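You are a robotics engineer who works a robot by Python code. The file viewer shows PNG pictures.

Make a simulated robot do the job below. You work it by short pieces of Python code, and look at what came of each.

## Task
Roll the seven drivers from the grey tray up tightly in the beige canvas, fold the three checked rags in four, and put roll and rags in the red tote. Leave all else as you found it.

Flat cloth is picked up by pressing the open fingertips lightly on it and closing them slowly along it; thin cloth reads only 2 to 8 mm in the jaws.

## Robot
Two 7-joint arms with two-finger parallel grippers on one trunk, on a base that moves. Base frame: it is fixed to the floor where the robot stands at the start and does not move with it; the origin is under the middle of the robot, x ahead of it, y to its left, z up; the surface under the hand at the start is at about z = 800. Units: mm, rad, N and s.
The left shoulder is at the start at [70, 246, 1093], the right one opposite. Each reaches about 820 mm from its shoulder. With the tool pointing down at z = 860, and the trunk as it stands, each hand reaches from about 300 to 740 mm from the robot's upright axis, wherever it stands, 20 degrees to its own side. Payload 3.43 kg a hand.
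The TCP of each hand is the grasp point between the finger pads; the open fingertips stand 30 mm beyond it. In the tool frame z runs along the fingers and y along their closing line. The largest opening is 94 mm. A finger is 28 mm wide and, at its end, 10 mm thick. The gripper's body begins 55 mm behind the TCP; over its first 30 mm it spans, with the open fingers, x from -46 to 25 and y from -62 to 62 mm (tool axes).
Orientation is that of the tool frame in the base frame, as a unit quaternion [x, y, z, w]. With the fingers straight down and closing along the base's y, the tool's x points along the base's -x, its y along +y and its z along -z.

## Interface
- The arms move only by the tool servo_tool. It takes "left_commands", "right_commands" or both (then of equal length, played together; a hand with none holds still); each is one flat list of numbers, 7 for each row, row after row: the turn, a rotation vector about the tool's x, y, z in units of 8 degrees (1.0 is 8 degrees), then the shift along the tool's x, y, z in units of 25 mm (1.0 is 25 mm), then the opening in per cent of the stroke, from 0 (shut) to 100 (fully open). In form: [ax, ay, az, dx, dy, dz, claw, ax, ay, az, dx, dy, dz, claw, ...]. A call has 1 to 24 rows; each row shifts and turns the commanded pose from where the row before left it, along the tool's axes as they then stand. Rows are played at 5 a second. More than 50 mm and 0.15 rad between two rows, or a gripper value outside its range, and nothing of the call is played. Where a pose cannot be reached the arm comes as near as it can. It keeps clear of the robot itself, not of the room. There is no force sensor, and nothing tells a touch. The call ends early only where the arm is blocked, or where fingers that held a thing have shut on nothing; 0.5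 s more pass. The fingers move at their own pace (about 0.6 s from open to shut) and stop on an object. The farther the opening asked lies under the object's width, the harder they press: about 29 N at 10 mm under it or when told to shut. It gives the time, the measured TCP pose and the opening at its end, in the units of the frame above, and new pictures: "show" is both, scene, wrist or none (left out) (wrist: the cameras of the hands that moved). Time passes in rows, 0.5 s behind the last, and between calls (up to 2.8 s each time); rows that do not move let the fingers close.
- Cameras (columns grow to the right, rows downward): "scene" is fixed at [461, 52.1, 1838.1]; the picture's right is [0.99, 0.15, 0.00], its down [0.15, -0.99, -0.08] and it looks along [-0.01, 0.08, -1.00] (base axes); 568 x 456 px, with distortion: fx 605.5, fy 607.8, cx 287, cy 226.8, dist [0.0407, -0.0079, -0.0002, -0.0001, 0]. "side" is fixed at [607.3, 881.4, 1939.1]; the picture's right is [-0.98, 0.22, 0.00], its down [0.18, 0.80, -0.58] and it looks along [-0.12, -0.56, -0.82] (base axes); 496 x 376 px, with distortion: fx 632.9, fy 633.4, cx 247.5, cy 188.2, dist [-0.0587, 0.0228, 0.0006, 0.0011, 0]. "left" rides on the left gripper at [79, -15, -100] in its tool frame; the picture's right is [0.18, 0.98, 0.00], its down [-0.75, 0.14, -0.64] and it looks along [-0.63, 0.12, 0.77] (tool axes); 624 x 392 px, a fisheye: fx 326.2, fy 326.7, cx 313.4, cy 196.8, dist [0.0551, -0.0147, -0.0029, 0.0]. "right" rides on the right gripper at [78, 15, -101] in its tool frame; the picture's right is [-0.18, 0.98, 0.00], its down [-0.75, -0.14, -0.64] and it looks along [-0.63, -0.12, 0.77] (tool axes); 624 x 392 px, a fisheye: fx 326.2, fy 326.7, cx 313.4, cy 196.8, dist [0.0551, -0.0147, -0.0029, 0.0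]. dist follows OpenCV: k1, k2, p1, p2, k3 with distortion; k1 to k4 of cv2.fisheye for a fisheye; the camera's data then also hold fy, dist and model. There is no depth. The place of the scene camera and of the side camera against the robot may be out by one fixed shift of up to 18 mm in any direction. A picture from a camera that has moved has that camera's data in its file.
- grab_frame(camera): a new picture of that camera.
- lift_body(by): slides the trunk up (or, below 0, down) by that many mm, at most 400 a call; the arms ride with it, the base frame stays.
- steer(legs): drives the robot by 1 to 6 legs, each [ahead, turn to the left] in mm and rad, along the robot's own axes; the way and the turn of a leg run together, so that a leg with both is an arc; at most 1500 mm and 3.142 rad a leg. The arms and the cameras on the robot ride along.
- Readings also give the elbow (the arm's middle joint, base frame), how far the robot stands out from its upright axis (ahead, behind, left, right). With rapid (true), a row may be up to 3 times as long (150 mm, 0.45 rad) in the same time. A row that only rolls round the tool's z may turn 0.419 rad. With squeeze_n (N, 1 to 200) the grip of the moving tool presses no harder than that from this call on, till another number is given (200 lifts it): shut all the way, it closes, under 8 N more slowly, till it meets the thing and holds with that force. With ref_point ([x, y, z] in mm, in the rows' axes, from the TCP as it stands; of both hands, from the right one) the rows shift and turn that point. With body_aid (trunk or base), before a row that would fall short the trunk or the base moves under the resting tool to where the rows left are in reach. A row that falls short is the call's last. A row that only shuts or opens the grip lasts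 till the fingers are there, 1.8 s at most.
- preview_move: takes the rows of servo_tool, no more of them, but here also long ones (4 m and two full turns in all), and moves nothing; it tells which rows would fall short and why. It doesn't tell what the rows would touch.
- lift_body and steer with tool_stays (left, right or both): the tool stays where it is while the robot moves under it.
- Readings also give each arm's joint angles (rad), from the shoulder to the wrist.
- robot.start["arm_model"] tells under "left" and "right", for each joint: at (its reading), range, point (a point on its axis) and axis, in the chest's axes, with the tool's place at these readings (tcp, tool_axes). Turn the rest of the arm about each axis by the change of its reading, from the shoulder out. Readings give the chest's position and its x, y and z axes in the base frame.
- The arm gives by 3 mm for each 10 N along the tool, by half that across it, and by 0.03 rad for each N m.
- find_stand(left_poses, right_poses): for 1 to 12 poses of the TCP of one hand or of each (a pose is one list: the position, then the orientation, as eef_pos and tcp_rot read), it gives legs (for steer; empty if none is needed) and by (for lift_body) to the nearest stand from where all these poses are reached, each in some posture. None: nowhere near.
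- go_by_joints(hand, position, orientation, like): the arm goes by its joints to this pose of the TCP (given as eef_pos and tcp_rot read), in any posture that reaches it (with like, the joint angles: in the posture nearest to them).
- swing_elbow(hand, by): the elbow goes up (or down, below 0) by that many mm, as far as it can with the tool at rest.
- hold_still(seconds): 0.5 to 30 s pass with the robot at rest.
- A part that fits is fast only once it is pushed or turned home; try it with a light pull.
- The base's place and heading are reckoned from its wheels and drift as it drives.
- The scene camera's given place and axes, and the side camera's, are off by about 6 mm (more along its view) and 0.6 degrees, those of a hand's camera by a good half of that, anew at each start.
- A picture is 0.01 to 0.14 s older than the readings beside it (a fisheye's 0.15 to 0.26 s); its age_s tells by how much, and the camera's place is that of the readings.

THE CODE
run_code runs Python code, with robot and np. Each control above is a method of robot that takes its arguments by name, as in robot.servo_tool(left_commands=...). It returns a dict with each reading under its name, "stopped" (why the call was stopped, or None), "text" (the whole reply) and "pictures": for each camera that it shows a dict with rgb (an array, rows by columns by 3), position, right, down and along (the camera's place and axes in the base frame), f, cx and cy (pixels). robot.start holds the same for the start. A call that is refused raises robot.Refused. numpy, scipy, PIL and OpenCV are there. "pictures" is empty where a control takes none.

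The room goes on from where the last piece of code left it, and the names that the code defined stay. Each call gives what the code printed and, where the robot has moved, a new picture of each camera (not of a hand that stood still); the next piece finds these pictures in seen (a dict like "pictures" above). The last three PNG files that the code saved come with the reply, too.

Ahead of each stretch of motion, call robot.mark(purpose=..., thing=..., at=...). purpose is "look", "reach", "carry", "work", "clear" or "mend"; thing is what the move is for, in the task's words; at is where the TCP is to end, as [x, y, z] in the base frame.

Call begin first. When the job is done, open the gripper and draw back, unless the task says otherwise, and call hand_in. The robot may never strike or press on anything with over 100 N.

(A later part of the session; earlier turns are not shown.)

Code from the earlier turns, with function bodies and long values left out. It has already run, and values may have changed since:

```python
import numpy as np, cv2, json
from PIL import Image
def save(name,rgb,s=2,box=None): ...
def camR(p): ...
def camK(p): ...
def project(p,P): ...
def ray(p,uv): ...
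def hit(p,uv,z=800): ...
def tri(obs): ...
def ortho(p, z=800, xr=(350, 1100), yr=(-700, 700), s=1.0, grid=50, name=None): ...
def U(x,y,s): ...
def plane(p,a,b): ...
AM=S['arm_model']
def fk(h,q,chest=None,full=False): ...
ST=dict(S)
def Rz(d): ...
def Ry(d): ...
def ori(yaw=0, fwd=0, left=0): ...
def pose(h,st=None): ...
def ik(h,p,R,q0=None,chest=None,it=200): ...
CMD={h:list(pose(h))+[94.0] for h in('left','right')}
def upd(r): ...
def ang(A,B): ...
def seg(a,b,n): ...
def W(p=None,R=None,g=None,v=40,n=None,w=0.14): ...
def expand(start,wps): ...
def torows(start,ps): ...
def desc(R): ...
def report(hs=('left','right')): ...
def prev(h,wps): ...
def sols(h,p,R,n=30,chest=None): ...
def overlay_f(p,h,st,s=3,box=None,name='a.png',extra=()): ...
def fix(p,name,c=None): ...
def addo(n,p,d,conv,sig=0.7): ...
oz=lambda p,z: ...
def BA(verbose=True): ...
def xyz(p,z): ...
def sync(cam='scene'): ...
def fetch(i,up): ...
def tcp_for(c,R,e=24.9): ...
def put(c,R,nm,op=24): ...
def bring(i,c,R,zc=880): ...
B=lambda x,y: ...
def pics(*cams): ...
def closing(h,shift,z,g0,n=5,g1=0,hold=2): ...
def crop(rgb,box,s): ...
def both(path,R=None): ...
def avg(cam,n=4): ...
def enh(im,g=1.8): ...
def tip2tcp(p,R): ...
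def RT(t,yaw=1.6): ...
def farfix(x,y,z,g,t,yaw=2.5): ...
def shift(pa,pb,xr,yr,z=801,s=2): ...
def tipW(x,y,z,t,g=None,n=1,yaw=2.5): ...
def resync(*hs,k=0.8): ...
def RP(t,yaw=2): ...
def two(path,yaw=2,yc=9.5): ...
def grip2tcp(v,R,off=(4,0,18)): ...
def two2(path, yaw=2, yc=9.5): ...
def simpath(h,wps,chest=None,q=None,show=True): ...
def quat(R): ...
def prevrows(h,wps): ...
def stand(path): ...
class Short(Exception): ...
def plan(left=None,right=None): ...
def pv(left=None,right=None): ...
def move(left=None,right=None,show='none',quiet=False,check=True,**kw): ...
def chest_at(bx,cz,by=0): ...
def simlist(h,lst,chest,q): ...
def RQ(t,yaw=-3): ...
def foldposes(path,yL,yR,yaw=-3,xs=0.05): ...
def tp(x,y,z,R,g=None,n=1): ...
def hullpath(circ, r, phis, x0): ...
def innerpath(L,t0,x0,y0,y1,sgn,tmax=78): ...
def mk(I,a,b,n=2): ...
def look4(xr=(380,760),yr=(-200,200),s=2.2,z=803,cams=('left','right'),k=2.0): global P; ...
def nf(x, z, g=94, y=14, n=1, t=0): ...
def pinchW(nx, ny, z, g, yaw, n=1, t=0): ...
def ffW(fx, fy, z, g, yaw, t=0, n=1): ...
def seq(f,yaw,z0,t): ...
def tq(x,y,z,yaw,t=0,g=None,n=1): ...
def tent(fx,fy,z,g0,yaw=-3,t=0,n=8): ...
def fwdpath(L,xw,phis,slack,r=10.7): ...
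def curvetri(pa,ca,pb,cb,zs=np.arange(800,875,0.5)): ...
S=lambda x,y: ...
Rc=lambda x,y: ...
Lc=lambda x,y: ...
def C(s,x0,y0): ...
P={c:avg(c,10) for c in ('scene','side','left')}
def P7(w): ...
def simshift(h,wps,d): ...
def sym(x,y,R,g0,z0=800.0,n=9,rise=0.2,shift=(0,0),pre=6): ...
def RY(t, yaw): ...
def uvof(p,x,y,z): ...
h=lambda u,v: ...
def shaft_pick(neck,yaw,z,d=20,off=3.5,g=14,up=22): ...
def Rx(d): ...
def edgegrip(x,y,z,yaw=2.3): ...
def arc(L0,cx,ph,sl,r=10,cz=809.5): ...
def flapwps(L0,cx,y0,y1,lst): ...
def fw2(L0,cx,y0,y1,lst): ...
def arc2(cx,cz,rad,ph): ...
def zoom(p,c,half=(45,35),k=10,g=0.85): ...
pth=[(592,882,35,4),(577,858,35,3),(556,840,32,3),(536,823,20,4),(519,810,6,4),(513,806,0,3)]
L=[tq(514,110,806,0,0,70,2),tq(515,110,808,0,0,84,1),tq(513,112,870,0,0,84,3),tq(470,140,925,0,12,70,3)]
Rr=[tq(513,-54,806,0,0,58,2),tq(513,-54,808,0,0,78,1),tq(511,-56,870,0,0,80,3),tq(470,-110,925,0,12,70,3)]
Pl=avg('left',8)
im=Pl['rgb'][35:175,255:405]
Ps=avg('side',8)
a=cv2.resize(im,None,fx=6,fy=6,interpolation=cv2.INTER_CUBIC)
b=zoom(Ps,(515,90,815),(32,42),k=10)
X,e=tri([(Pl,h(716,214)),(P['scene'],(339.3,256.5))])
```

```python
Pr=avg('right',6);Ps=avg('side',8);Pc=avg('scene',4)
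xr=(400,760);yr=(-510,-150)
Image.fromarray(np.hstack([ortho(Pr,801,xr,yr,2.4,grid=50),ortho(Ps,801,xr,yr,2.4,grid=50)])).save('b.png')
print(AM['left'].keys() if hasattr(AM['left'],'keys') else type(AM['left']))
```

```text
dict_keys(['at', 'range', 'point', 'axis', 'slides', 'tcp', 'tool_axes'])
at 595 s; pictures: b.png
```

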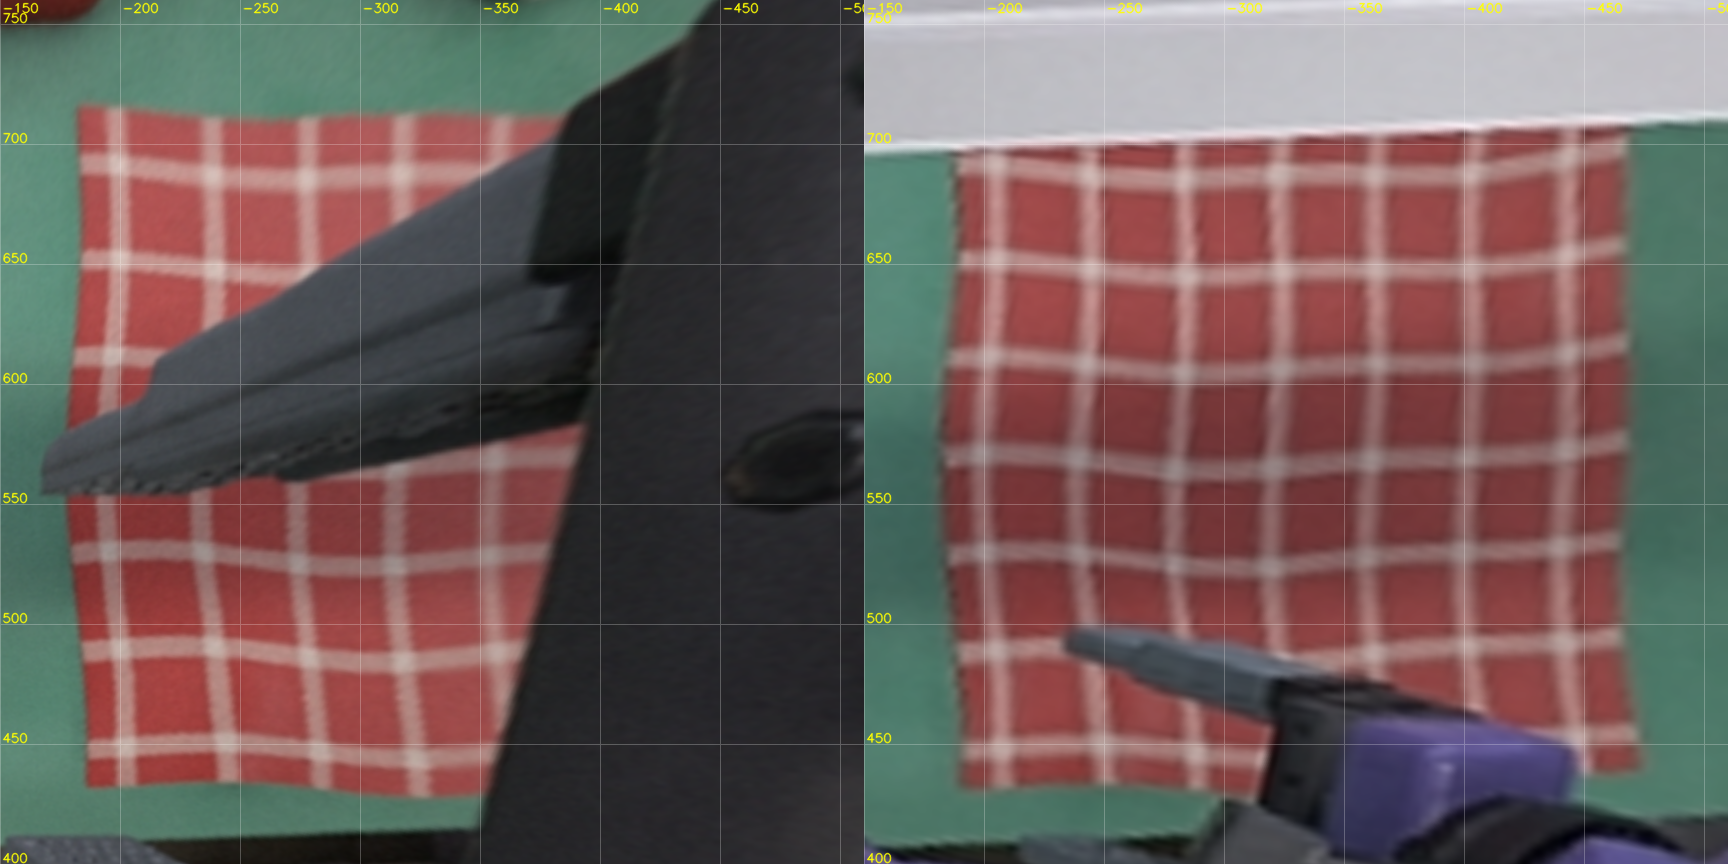

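```python
print(AM['left']['range'],AM['right']['range'])
print(ST['robot x, y, heading'],ST['chest position'])
def tob(w,bx,by,hd,dz=0):
    # waypoint as seen if the base stood at (bx,by,hd deg) and trunk dz higher, mapped to the present stand
    x0,y0,h0=ST['robot x, y, heading'];M=Rz(np.degrees(h0)-hd)
    if w['p'] is None: return w
    p=M@(np.array(w['p'])-np.array([bx,by,0]))+np.array([x0,y0,-dz])
    return dict(w,p=p,R=M@w['R'])
def pvk(L=None,Rr=None,stand=None,sub=1):
    # preview of key poses only
    a={}
    for hh,ws in (('left',L),('right',Rr)):
        if ws is None: continue
        ws=[tob(w,*stand) for w in ws] if stand else ws
        ps=expand(CMD[hh],[dict(w,n=sub,v=1e9,w=10) for w in ws]) if False else None
        ps=[];cur=tuple(CMD[hh])
        for w in ws:
            b=(cur[0] if w['p'] is None else np.array(w['p'],float),cur[1] if w['R'] is None else w['R'],cur[2] if w['g'] is None else w['g'])
            ps+=seg(cur,b,sub);cur=b
        a[hh+'_commands']=torows(CMD[hh],ps)
    return robot.preview_move(**a)['text']
RN=lambda t=0: RY(t,180)   # y-closing, camera toward the robot
print(np.round(RN(),2),np.round(RQ(0,0),2),np.round(RT(0,0),2),sep='\n')
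for hd in (0,-10,-18):
  for dz in (0,-80):
    L=[tq(575,-194,880,0,0,45),tq(575,-194,800,0,0,45),tq(600,-150,960,0,0,0),tq(440,-114,810,0,30,0)]
    Rr=[tq(580,-447,880,0,0,45),tq(580,-447,800,0,0,45),tq(600,-403,960,0,0,0),tq(440,-367,810,0,30,0)]
    print(hd,dz,pvk(L,Rr,(88.5,2,hd,dz))[:400])
```

```text
[[-1.15192, 2.96706], [-0.40143, 2.56563], [-2.56563, 2.56563], [0.03491, 2.51327], [-2.86234, 2.86234], [-2.86234, 2.86234], [-3.00197, 3.00197]] [[-1.15192, 2.96706], [-0.40143, 2.56563], [-2.56563, 2.56563], [0.03491, 2.51327], [-2.86234, 2.86234], [-2.86234, 2.86234], [-3.00197, 3.00197]]
[88.6, 1.9, -0.003] [89.3, 0.3, 1210.5]
[[-1. -0.  0.]
 [-0.  1.  0.]
 [ 0.  0. -1.]]
[[ 1.  0.  0.]
 [ 0. -1.  0.]
 [ 0.  0. -1.]]
[[-0.  1.  0.]
 [ 1.  0.  0.]
 [ 0.  0. -1.]]
0 0 left hand would fall short: row 1, 2, 3 (row 1: the arm would meet the robot's body; short by 15.0 mm and 0.017 rad; another posture of the arm reaches the last pose; with body_aid the robot looks for a place from which the rows are in reach)
0 -80 left hand would fall short: row 1, 2, 3 (row 1: joint 2 at its end (1 is at the shoulder); short by 6.0 mm and 0.0 rad; another posture of the arm reaches the last pose; with body_aid the robot looks for a place from which the rows are in reach)
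right hand would fall short: row 4 (row 4: joint 4 at its end (1 is at the shoulder); short by 13.0 mm and 0.035 rad; the last pose is in reach with the t
-10 0 every row is in reach
-10 -80 every row is in reach
-18 0 every row is in reach
-18 -80 every row is in reach
at 595 s; pictures: scene, side
```

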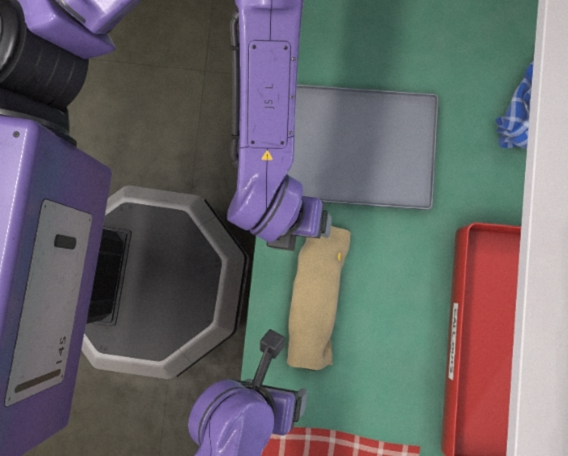

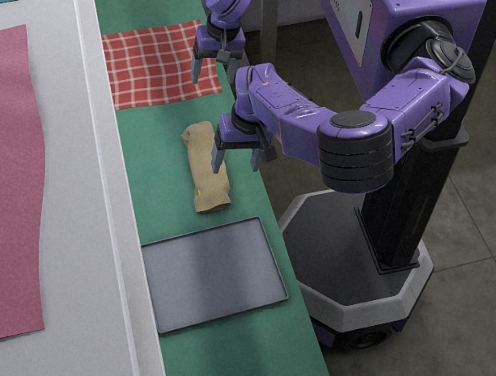

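```python
def RYw(yaw,rollx=0,t=0): return Rx(rollx)@RY(t,yaw)
def inline(near,sep,y,hd,x0=445,dz=0,yl=None,yr=None):
    xn,xf=x0,x0+sep
    L0=[tq(440,-114,880,0,10,45)];R0=[tq(440,-367,880,0,10,45)]
    if near=='left':
        L=L0+[tp(xn,y+130,880,RY(0,135),45),tp(xn,y,880,RY(0,180),45),tp(xn,y,800,RY(0,180),45),tp(xn-30,y,960,RY(0,180),0)]
        Rr=R0+[tp(xf,y-130,880,RY(0,45),45),tp(xf,y,880,RY(0,0),45),tp(xf,y,800,RY(0,0),45),tp(xf-30,y,960,RY(0,0),0)]
    else:
        L=L0+[tp(xf,y+130,880,RY(0,45),45),tp(xf,y,880,RY(0,0),45),tp(xf,y,800,RY(0,0),45),tp(xf-30,y,960,RY(0,0),0)]
        Rr=R0+[tp(xn,y-130,880,RY(0,135),45),tp(xn,y,880,RY(0,180),45),tp(xn,y,800,RY(0,180),45),tp(xn-30,y,960,RY(0,180),0)]
    return pvk(L,Rr,(88.5,2,hd,dz))
for near in ('left','right'):
  for hd in (-15,-25):
    for sep in (120,135,150):
        print(near,hd,sep,inline(near,sep,-240,hd)[:330].replace('\n',' | '))
```

```text
left -15 120 every row is in reach
left -15 135 every row is in reach
left -15 150 every row is in reach
left -25 120 every row is in reach
left -25 135 every row is in reach
left -25 150 every row is in reach
right -15 120 every row is in reach
right -15 135 every row is in reach
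right -15 150 every row is in reach
right -25 120 every row is in reach
right -25 135 every row is in reach
right -25 150 every row is in reach
at 595 s; pictures: scene, side
```

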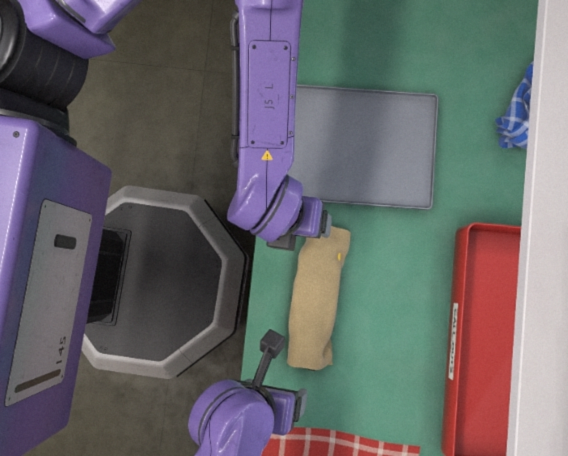

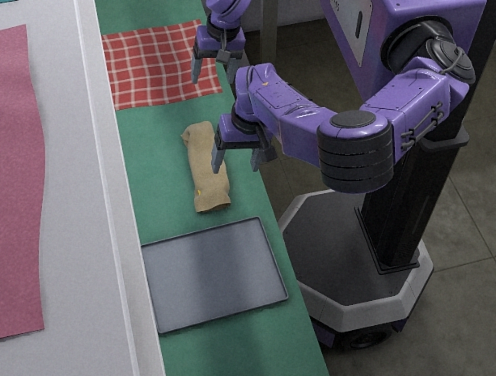

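```python
for near in ('left','right'):
    for sep in (70,100,108,114):
        print(near,sep,inline(near,sep,-240,-15)[:260].replace('\n',' | '))
def inline2(near,sep,y,hd,roll,y2,x0=445,dz=0):
    xn,xf=x0,x0+sep
    L0=[tq(440,-114,880,0,10,45)];R0=[tq(440,-367,880,0,10,45)]
    N=[tp(xn,y,880,RY(0,180),45),tp(xn,y,800,RY(0,180),45),tp(xn-30,y,960,RY(0,180),0),tp(xn-35,y2,812,Rx(roll)@RY(0,180),0)]
    F=[tp(xf,y,880,RY(0,0),45),tp(xf,y,800,RY(0,0),45),tp(xf-30,y,960,RY(0,0),0),tp(xf-35,y2,812,Rx(roll)@RY(0,0),0)]
    if near=='left':
        L=L0+[tp(xn,y+130,880,RY(0,135),45)]+N;Rr=R0+[tp(xf,y-130,880,RY(0,45),45)]+F
    else:
        L=L0+[tp(xf,y+130,880,RY(0,45),45)]+F;Rr=R0+[tp(xn,y-130,880,RY(0,135),45)]+N
    return pvk(L,Rr,(88.5,2,hd,dz))
print(np.round((Rx(30)@RY(0,0))[:,2],2))
for near in ('left','right'):
  for hd in (-15,-25):
    for roll,y2 in ((30,-260),(45,-260),(-30,-115),(-45,-115)):
        print(near,hd,roll,inline2(near,120,-240,hd,roll,y2)[:200].replace('\n',' | '))
```

```text
left 70 left hand would fall short: row 3 (row 3: the arm would meet the other arm; short by 37.0 mm and 0.227 rad; the last pose is in reach with the trunk moved by -250.0 mm; with body_aid the robot looks for a place from which the rows are in reach) | right hand woul
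left 100 every row is in reach
left 108 left hand would fall short: row 3, 5 (row 3: the arm would meet the other arm; short by 9.0 mm and 0.052 rad; the last pose is in reach with the trunk moved by -250.0 mm; with body_aid the robot looks for a place from which the rows are in reach) | right hand wo
left 114 every row is in reach
right 70 every row is in reach
right 100 every row is in reach
right 108 every row is in reach
right 114 every row is in reach
[ 0.    0.5  -0.87]
left -15 30 left hand would fall short: row 6 (row 6: joint 2 at its end (1 is at the shoulder); short by 71.0 mm and 0.244 rad; no clear posture reaches the last pose from here; with body_aid the robot looks for
left -15 45 left hand would fall short: row 6 (row 6: joint 2 at its end (1 is at the shoulder); short by 98.0 mm and 0.489 rad; no clear posture reaches the last pose from here; with body_aid the robot looks for
left -15 -30 every row is in reach
left -15 -45 every row is in reach
left -25 30 left hand would fall short: row 6 (row 6: the arm would meet the robot's body; short by 21.0 mm and 0.07 rad; the last pose is in reach with the trunk moved by -150.0 mm; with body_aid the robot looks
left -25 45 left hand would fall short: row 6 (row 6: joint 2 at its end (1 is at the shoulder); short by 53.0 mm and 0.262 rad; no clear posture reaches the last pose from here; with body_aid the robot looks for
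left -25 -30 right hand would fall short: row 6 (row 6: the arm would meet the robot's body; short by 83.0 mm and 0.209 rad; the last pose is in reach with the trunk moved by -300.0 mm; with body_aid the robot loo
left -25 -45 right hand would fall short: row 6 (row 6: the arm would meet the robot's body; short by 127.0 mm and 0.471 rad; no clear posture reaches the last pose from here; with body_aid the robot looks for a p
right -15 30 left hand would fall short: row 6 (row 6: joint 2 at its end (1 is at the shoulder); short by 94.0 mm and 0.314 rad; no clear posture reaches the last pose from here; with body_aid the robot looks for
right -15 45 left hand would fall short: row 6 (row 6: joint 2 at its end (1 is at the shoulder); short by 115.0 mm and 0.559 rad; no clear posture reaches the last pose from here; with body_aid the robot looks fo
right -15 -30 every row is in reach
right -15 -45 every row is in reach
right -25 30 left hand would fall short: row 6 (row 6: joint 2 at its end (1 is at the shoulder); short by 40.0 mm and 0.14 rad; no clear posture reaches the last pose from here; it does with the base 100.0 mm ahe
right -25 45 left hand would fall short: row 6 (row 6: joint 2 at its end (1 is at the shoulder); short by 72.0 mm and 0.349 rad; no clear posture reaches the last pose from here; it does with the base 300.0 mm ah
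right -25 -30 every row is in reach
right -25 -45 every row is in reach
at 595 s; pictures: scene, side
```

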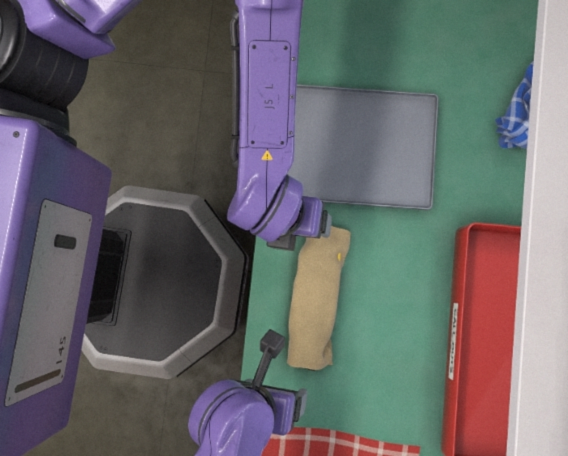

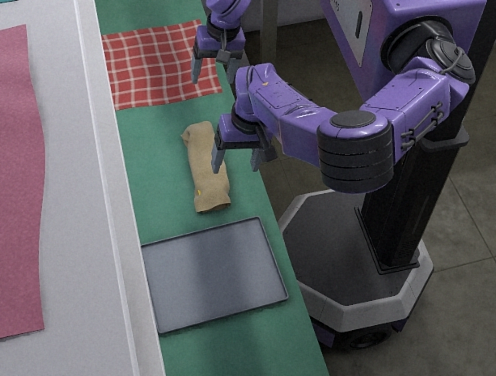

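```python
def inline3(near,y,hd,x0=445,seps=(170,150,140,135,130,125,120,115,110,100),z=800):
    L=[tq(440,-114,880,0,10,45)];Rr=[tq(440,-367,880,0,10,45)]
    if near=='left':
        L+=[tp(x0,y+130,880,RY(0,135),45)];Rr+=[tp(x0+170,y-130,880,RY(0,45),45)]
    else:
        L+=[tp(x0+170,y+130,880,RY(0,45),45)];Rr+=[tp(x0,y-130,880,RY(0,135),45)]
    for s in seps:
        for _ in range(2):
            N=tp(x0,y,z,RY(0,180),45);F=tp(x0+s,y,z,RY(0,0),45)
            L.append(N if near=='left' else F);Rr.append(F if near=='left' else N)
    return pvk(L,Rr,(88.5,2,hd,0))
for near in ('left','right'):
  for hd in (-15,-25):
    print(near,hd,inline3(near,-240,hd)[:330].replace('\n',' | '))
def sbs(y,hd,x=578,seps=(170,150,140,135,130,125,120,115,110,100),z=800):
    L=[tq(440,-114,880,0,10,45),tq(x,y+120,880,0,0,45)];Rr=[tp(440,-367,880,RY(0,0),45),tp(x,y-120,880,RY(0,-90),45)]
    for s in seps:
        for _ in range(2):
            L.append(tq(x,y+s/2,z,0,0,45));Rr.append(tp(x,y-s/2,z,RY(0,-90),45))
    return pvk(L,Rr,(88.5,2,hd,0))
for hd in (-15,-25): print('side by side',hd,sbs(-200,hd)[:330].replace('\n',' | '))
```

```text
left -15 right hand would fall short: row 21, 22 (row 21: the arm would meet the other arm; short by 10.0 mm and 0.0 rad; another posture of the arm reaches the last pose; with body_aid the robot looks for a place from which the rows are in reach)
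left -25 right hand would fall short: row 21, 22 (row 21: the arm would meet the other arm; short by 10.0 mm and 0.0 rad; another posture of the arm reaches the last pose; with body_aid the robot looks for a place from which the rows are in reach)
right -15 left hand would fall short: row 3, 4, 5, 6 (row 3: joint 2 at its end (1 is at the shoulder); short by 15.0 mm and 0.07 rad; another posture of the arm reaches the last pose; with body_aid the robot looks for a place from which the rows are in reach)
right -25 every row is in reach
side by side -15 every row is in reach
side by side -25 every row is in reach
at 595 s; pictures: scene, side
```

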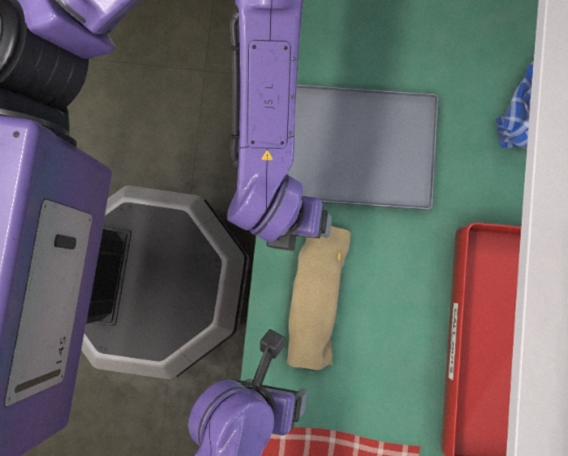

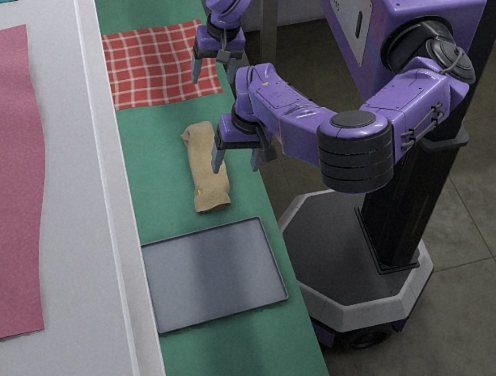

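```python
def after_base(r):
    upd(r)
    for hh in ('left','right'):
        p,R=pose(hh);CMD[hh][0]=p.copy();CMD[hh][1]=R.copy()
robot.mark(purpose="reach",thing="red checked rag",at=[575,-194,870])
r=robot.steer(legs=[[0,-0.31]]);after_base(r);print(r['stopped'],ST['robot x, y, heading']);report()
L=[tq(575,-194,842,0,0,46,6)];Rr=[tq(580,-447,842,0,0,46,6)]
move(left=L,right=Rr)
resync('left','right',k=1)
Pl=avg('left',3);Pr=avg('right',3);Ps=avg('side',3)
Image.fromarray(np.hstack([ortho(Pl,801,(490,660),(-280,-140),4,grid=20),ortho(Pr,801,(490,660),(-510,-370),4,grid=20)])).save('b.png')
```

```text
None [88.8, 2.8, -0.306]
left pos [488.4  19.4 954.6] err [0. 0. 0.] angerr 0.000 gap 70.2 q [2.058, 0.763, 0.859, 2.365, -1.464, -1.255, 0.367] elbow [485.0, 325.0, 1300.0]
right pos [ 411.9 -218.3  954.6] err [0. 0. 0.] angerr 0.000 gap 69.9 q [2.018, 0.651, 0.922, 2.32, 1.012, 1.265, -0.26] elbow [250.0, -475.0, 1301.0]
rows 7 t 598.5
left pos [ 574.1 -194.2  871.9] err [-0.9 -0.2 -0.1] angerr 0.002 gap 46.2 q [1.588, 0.003, 1.07, 1.169, -0.972, -1.325, 0.222] elbow [499.0, 102.0, 1201.0]
right pos [ 579.4 -446.7  871.9] err [-0.6  0.3 -0.1] angerr 0.003 gap 45.9 q [1.679, 0.571, 0.887, 1.164, 1.604, 1.232, -1.759] elbow [284.0, -464.0, 1220.0]
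at 598 s; pictures: scene, right, left, side, b.png
```

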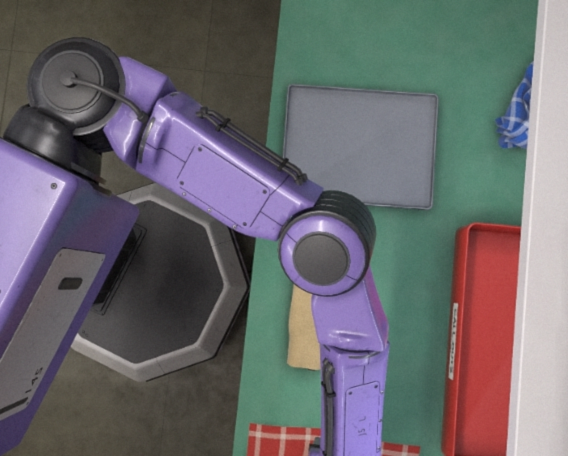

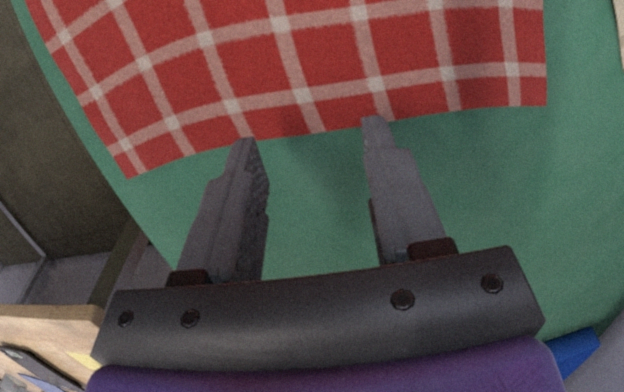

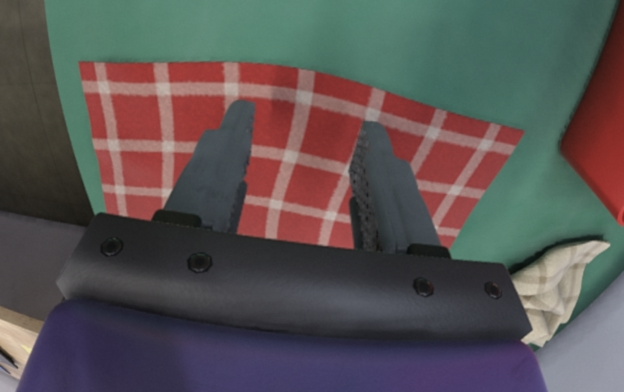

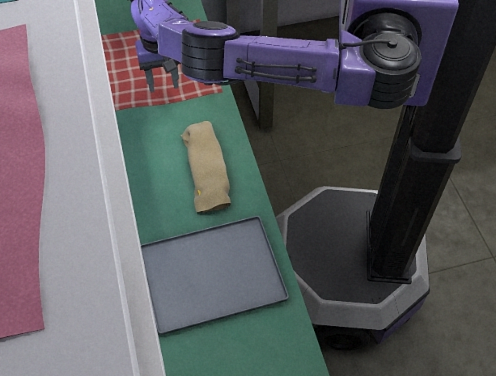

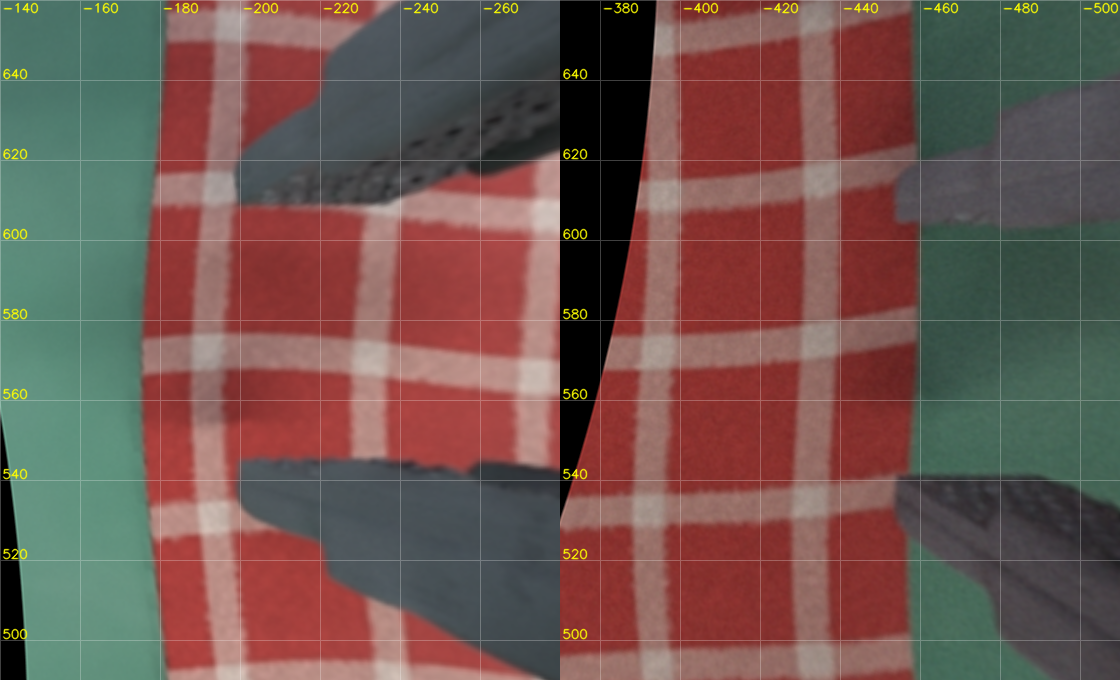

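```python
c=[hit(Pl,(79,62),801),hit(Pl,(523,131),801),hit(Pr,(130,180),801),hit(Pr,(546,105),801)]
print(np.round(c,1))
R0_=RT(0,0)
robot.mark(purpose="reach",thing="red checked rag",at=[576.5,-191,830])
move(left=sym(576.5,-191,R0_,46,799.6),right=sym(581,-445,R0_,46,799.6))
look4((400,740),(-500,-140),2.2,802,cams=('left','right'))
```

```text
[[ 431.6 -184.7  801. ]
 [ 717.6 -180.3  801. ]
 [ 443.2 -466.9  801. ]
 [ 726.  -460.4  801. ]]
rows 16 t 609.1
left pos [ 576.8 -191.4  831.4] err [ 0.3 -0.4  0.8] angerr 0.005 gap 2.6 q [1.491, -0.023, 1.056, 1.077, -1.025, -1.279, 0.171] elbow [494.0, 95.0, 1173.0]
right pos [ 581.  -445.3  831.4] err [ 0.  -0.3  0.8] angerr 0.004 gap 0.0 q [1.576, 0.524, 0.901, 1.073, 1.611, 1.168, -1.754] elbow [293.0, -454.0, 1194.0]
at 609 s; pictures: scene, right, left, side, a.png, l.png, r.png
```

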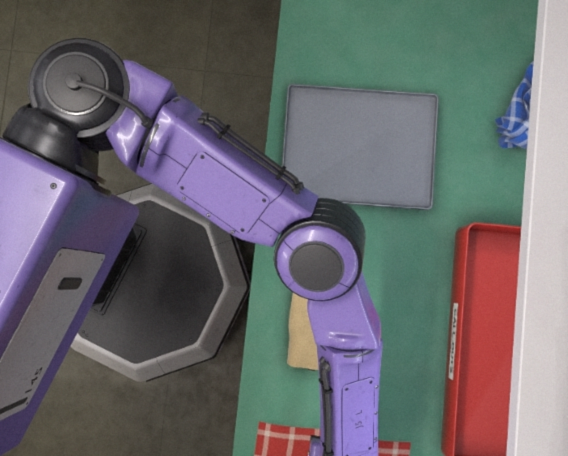

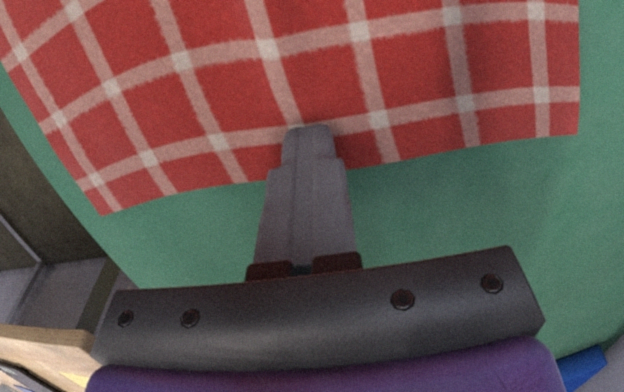

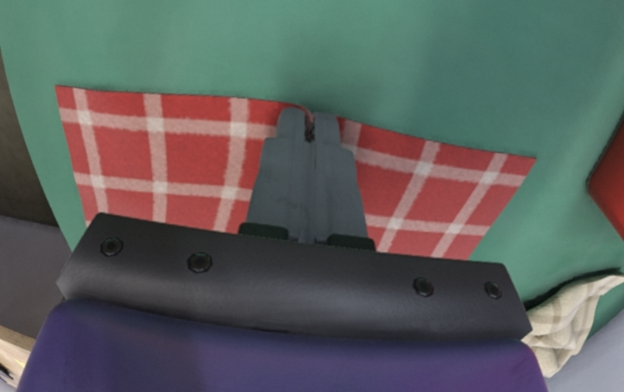

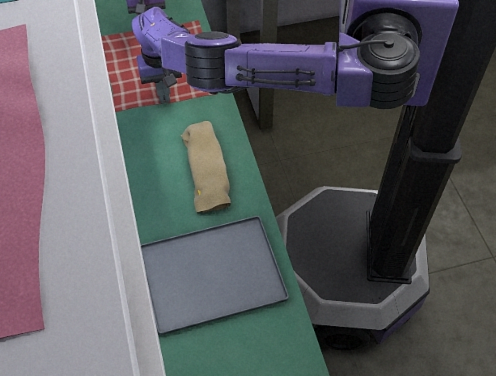

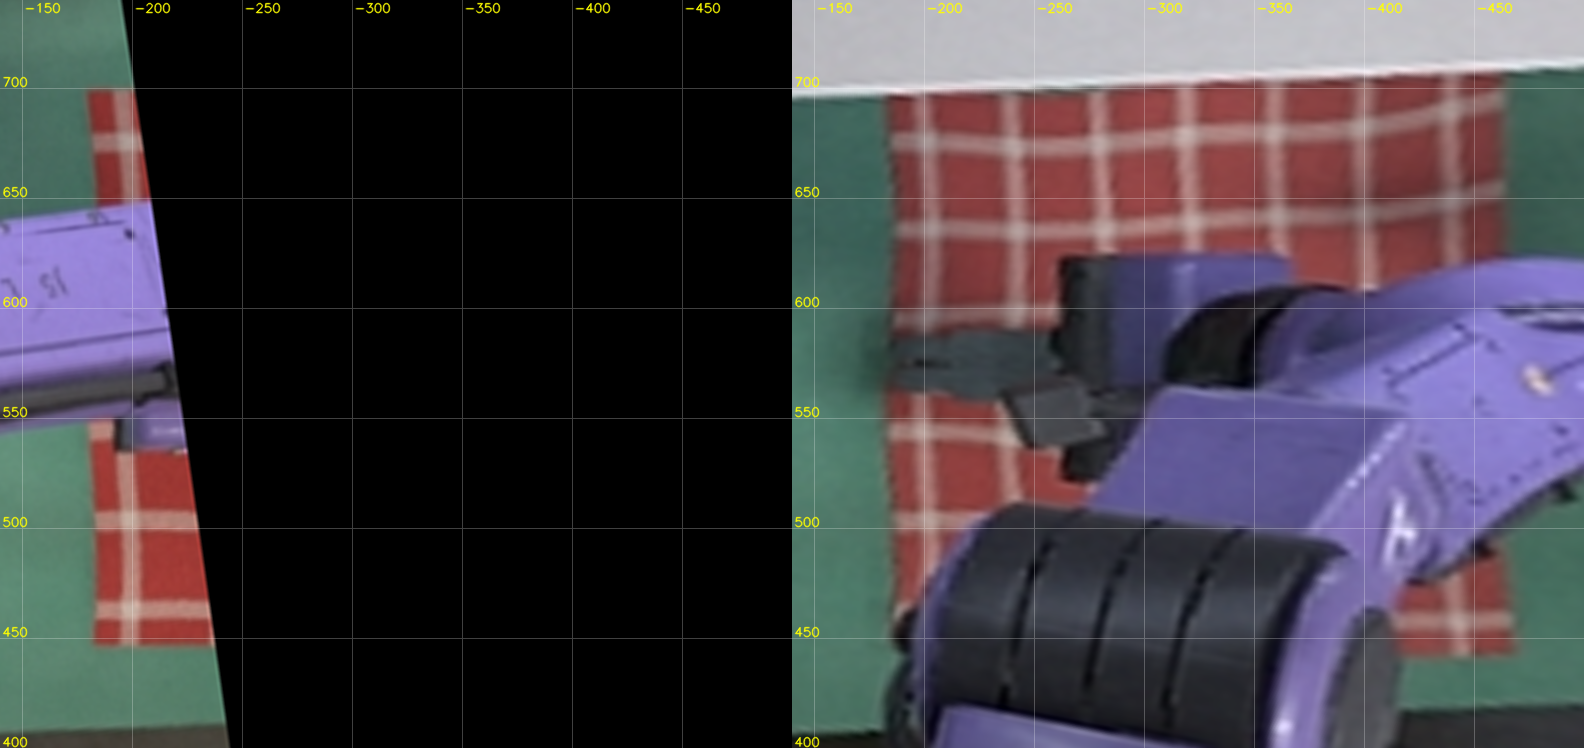

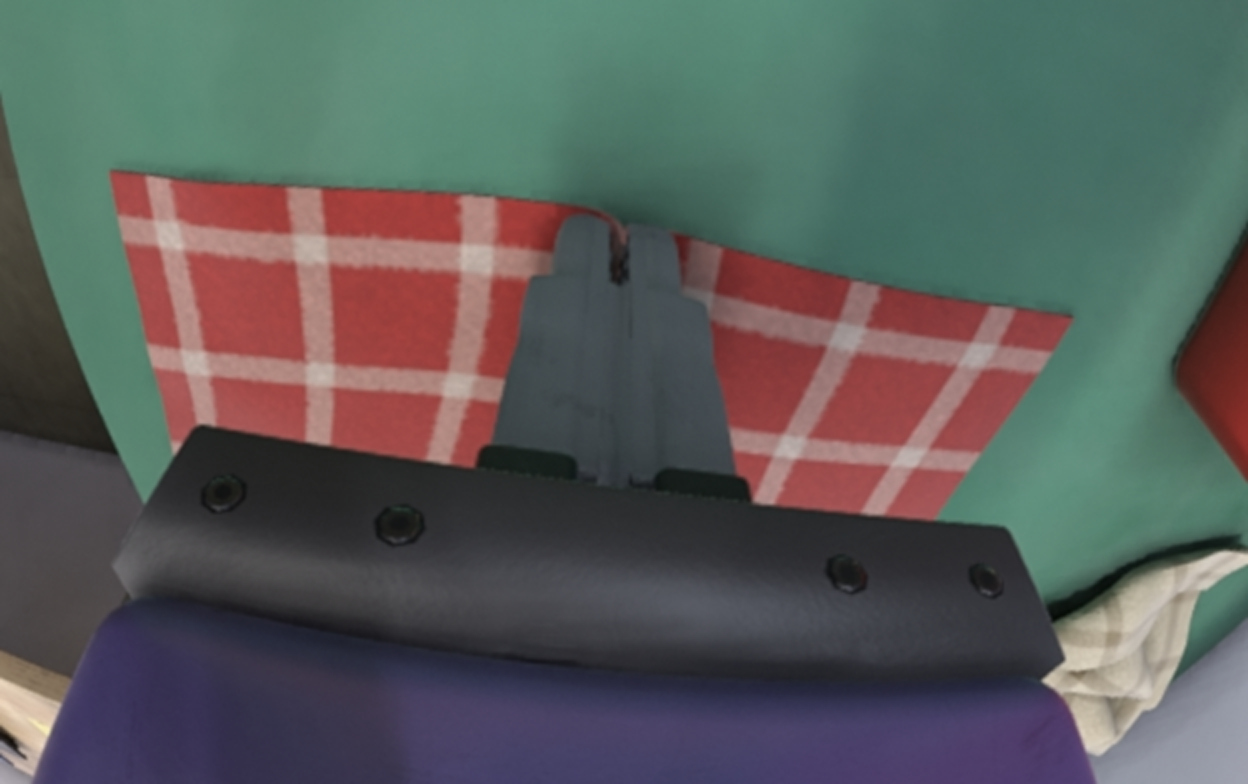

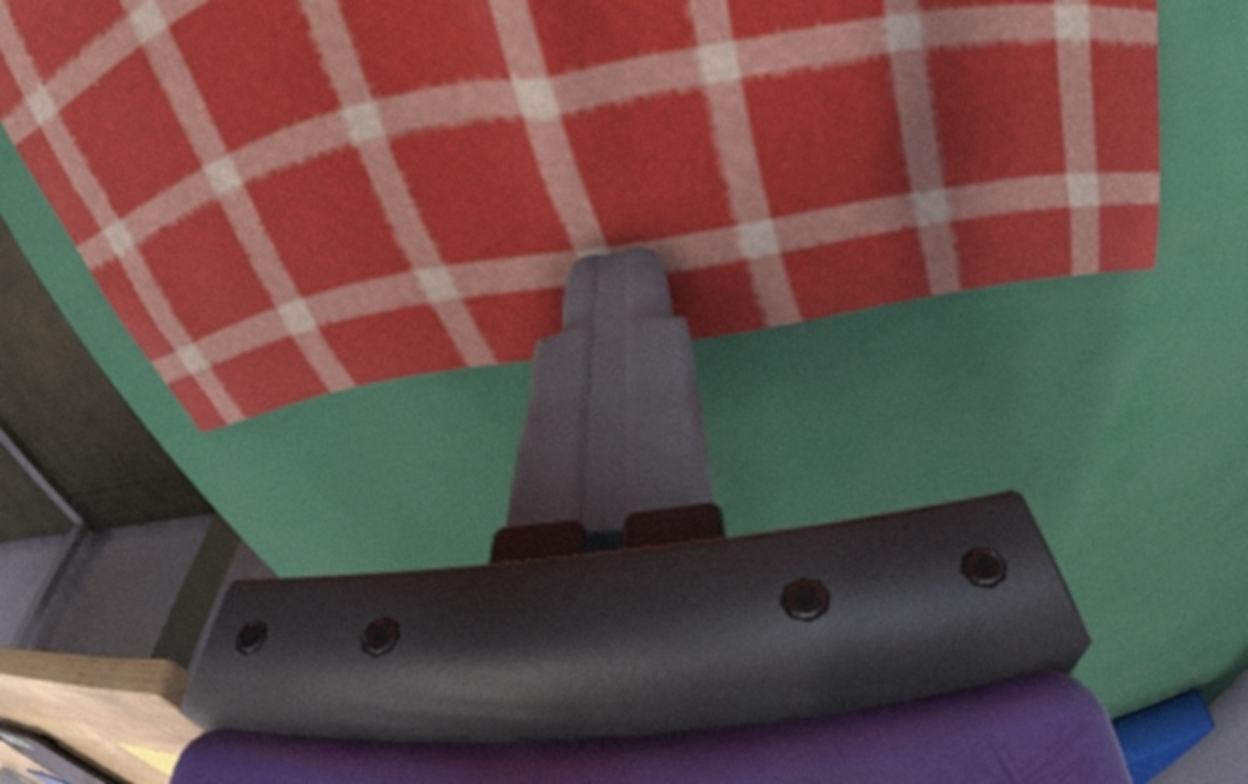

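```python
a=hit(P['right'],h(205,430),801);b=hit(P['right'],h(1155,267),801);c4=hit(P['right'],h(590,252),801)
print(a,b,(a+b)/2,c4)
a=hit(P['left'],h(112,171),801);b=hit(P['left'],h(1072,317),801);print(a,b,(a+b)/2)
def pinch(x,y,R,g0,z0,n=8,rise=0.2,pre=5,npre=3,shift=(0,0)):
    w=[tp(x,y,z0+pre,R,g0,npre),tp(x,y,z0+0.3,R,g0,2)]
    zs=[z0,z0-0.15,z0,z0+0.15]+[z0+0.15+rise*(k+1) for k in range(n-4)]
    for k,g in enumerate(np.linspace(g0,0,n+1)[1:]):
        f=(k+1)/n;w.append(tp(x+shift[0]*f,y+shift[1]*f,zs[k],R,g,1))
    return w+[tp(x+shift[0],y+shift[1],zs[-1]+0.3,R,0,2)]
robot.mark(purpose="mend",thing="red checked rag",at=[581,-444,829])
move(right=[tq(581,-444,805,0,0,10,1)]+pinch(581,-444,R0_,46,798.3))
look4((400,740),(-500,-140),2.2,802,cams=('right',))
```

```text
[ 445.89753338 -461.16806507  801.        ] [ 722.0377717  -456.06484605  801.        ] [ 583.96765254 -458.61645556  801.        ] [ 574.89846019 -430.88522858  801.        ]
[ 447.02172307 -180.24974401  801.        ] [ 701.77896561 -175.99183178  801.        ] [ 574.40034434 -178.1207879   801.        ]
rows 16 t 615.0
right pos [ 581.4 -444.1  831.3] err [ 0.4 -0.1  1.8] angerr 0.005 gap 2.6 q [1.574, 0.524, 0.904, 1.072, 1.613, 1.168, -1.756] elbow [293.0, -454.0, 1193.0]
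at 615 s; pictures: scene, side, a.png, r.png
```

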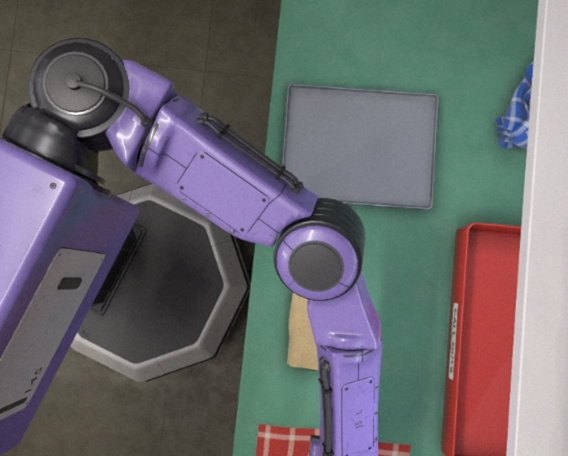

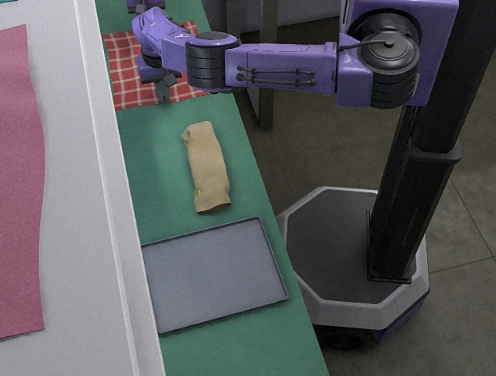

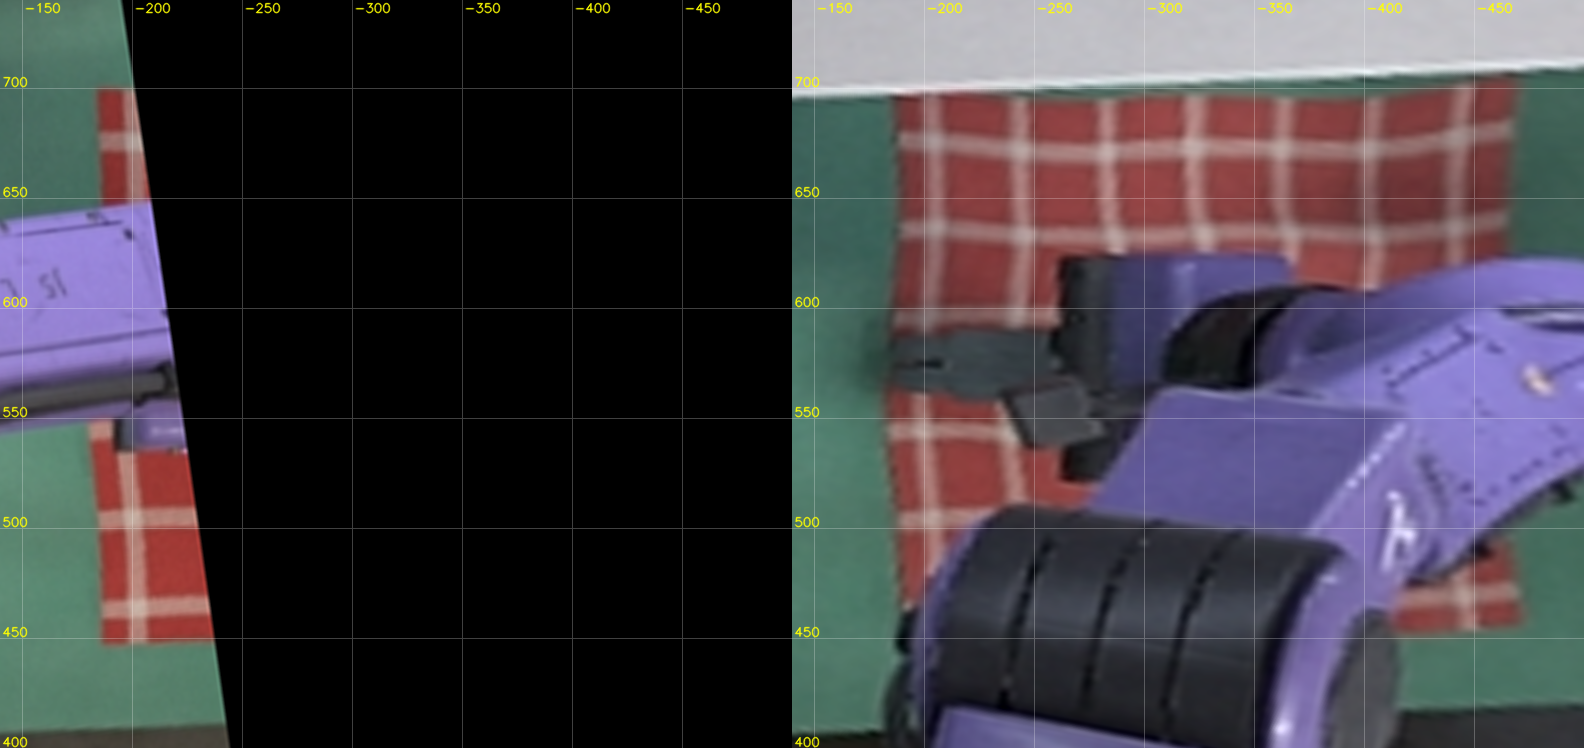

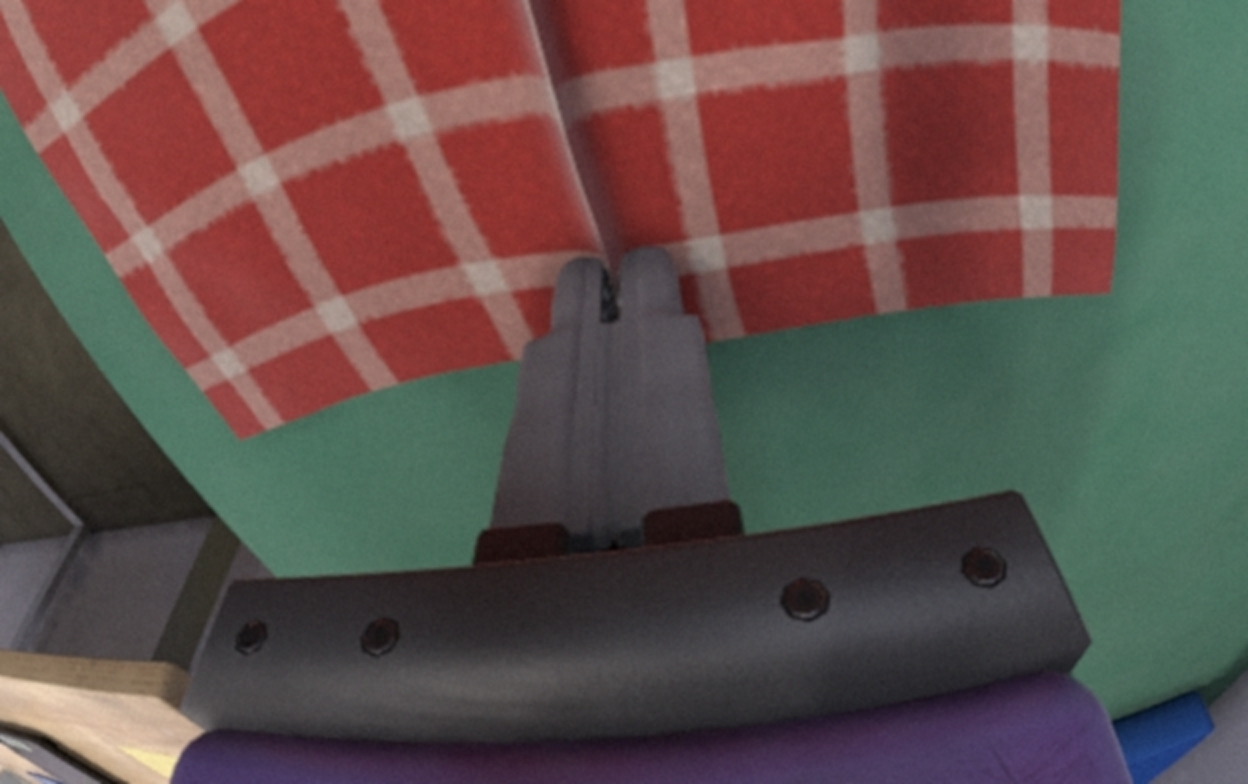

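```python
robot.mark(purpose="work",thing="red checked rag",at=[568,-141,968])
L=[tq(576,-189,820,0,0,0,2),tq(574,-160,900,0,3,0,4),tq(574,-141,940,0,6,0,3)]
Rr=[tq(580,-442,820,0,0,0,2),tq(575,-413.5,900,0,3,0,4),tq(574,-394.5,940,0,6,0,3)]
move(left=L,right=Rr)
look4((400,740),(-500,-100),2.2,900,cams=('left','right'))
pth=[(548,922,12,2),(505,888,22,3),(465,845,32,3),(445,818,35,2),(440,809,35,2)]
L=[tq(x,-141,z,0,t,0,n) for x,z,t,n in pth];Rr=[tq(x,-394.5,z,0,t,0,n) for x,z,t,n in pth]
print(pv(L,Rr))
```

```text
rows 9 t 617.3
left pos [ 571.8 -141.5  969.4] err [ 0.9 -0.5 -0.4] angerr 0.004 gap 2.6 q [1.878, 0.225, 1.068, 1.581, -0.976, -1.363, 0.384] elbow [508.0, 166.0, 1285.0]
right pos [ 570.7 -394.9  968.8] err [-0.2 -0.4 -1. ] angerr 0.003 gap 2.6 q [1.937, 0.679, 0.899, 1.524, 1.508, 1.26, -1.529] elbow [251.0, -482.0, 1280.0]
every row is in reach
at 619 s; pictures: scene, right, left, side, a.png, l.png, r.png
```

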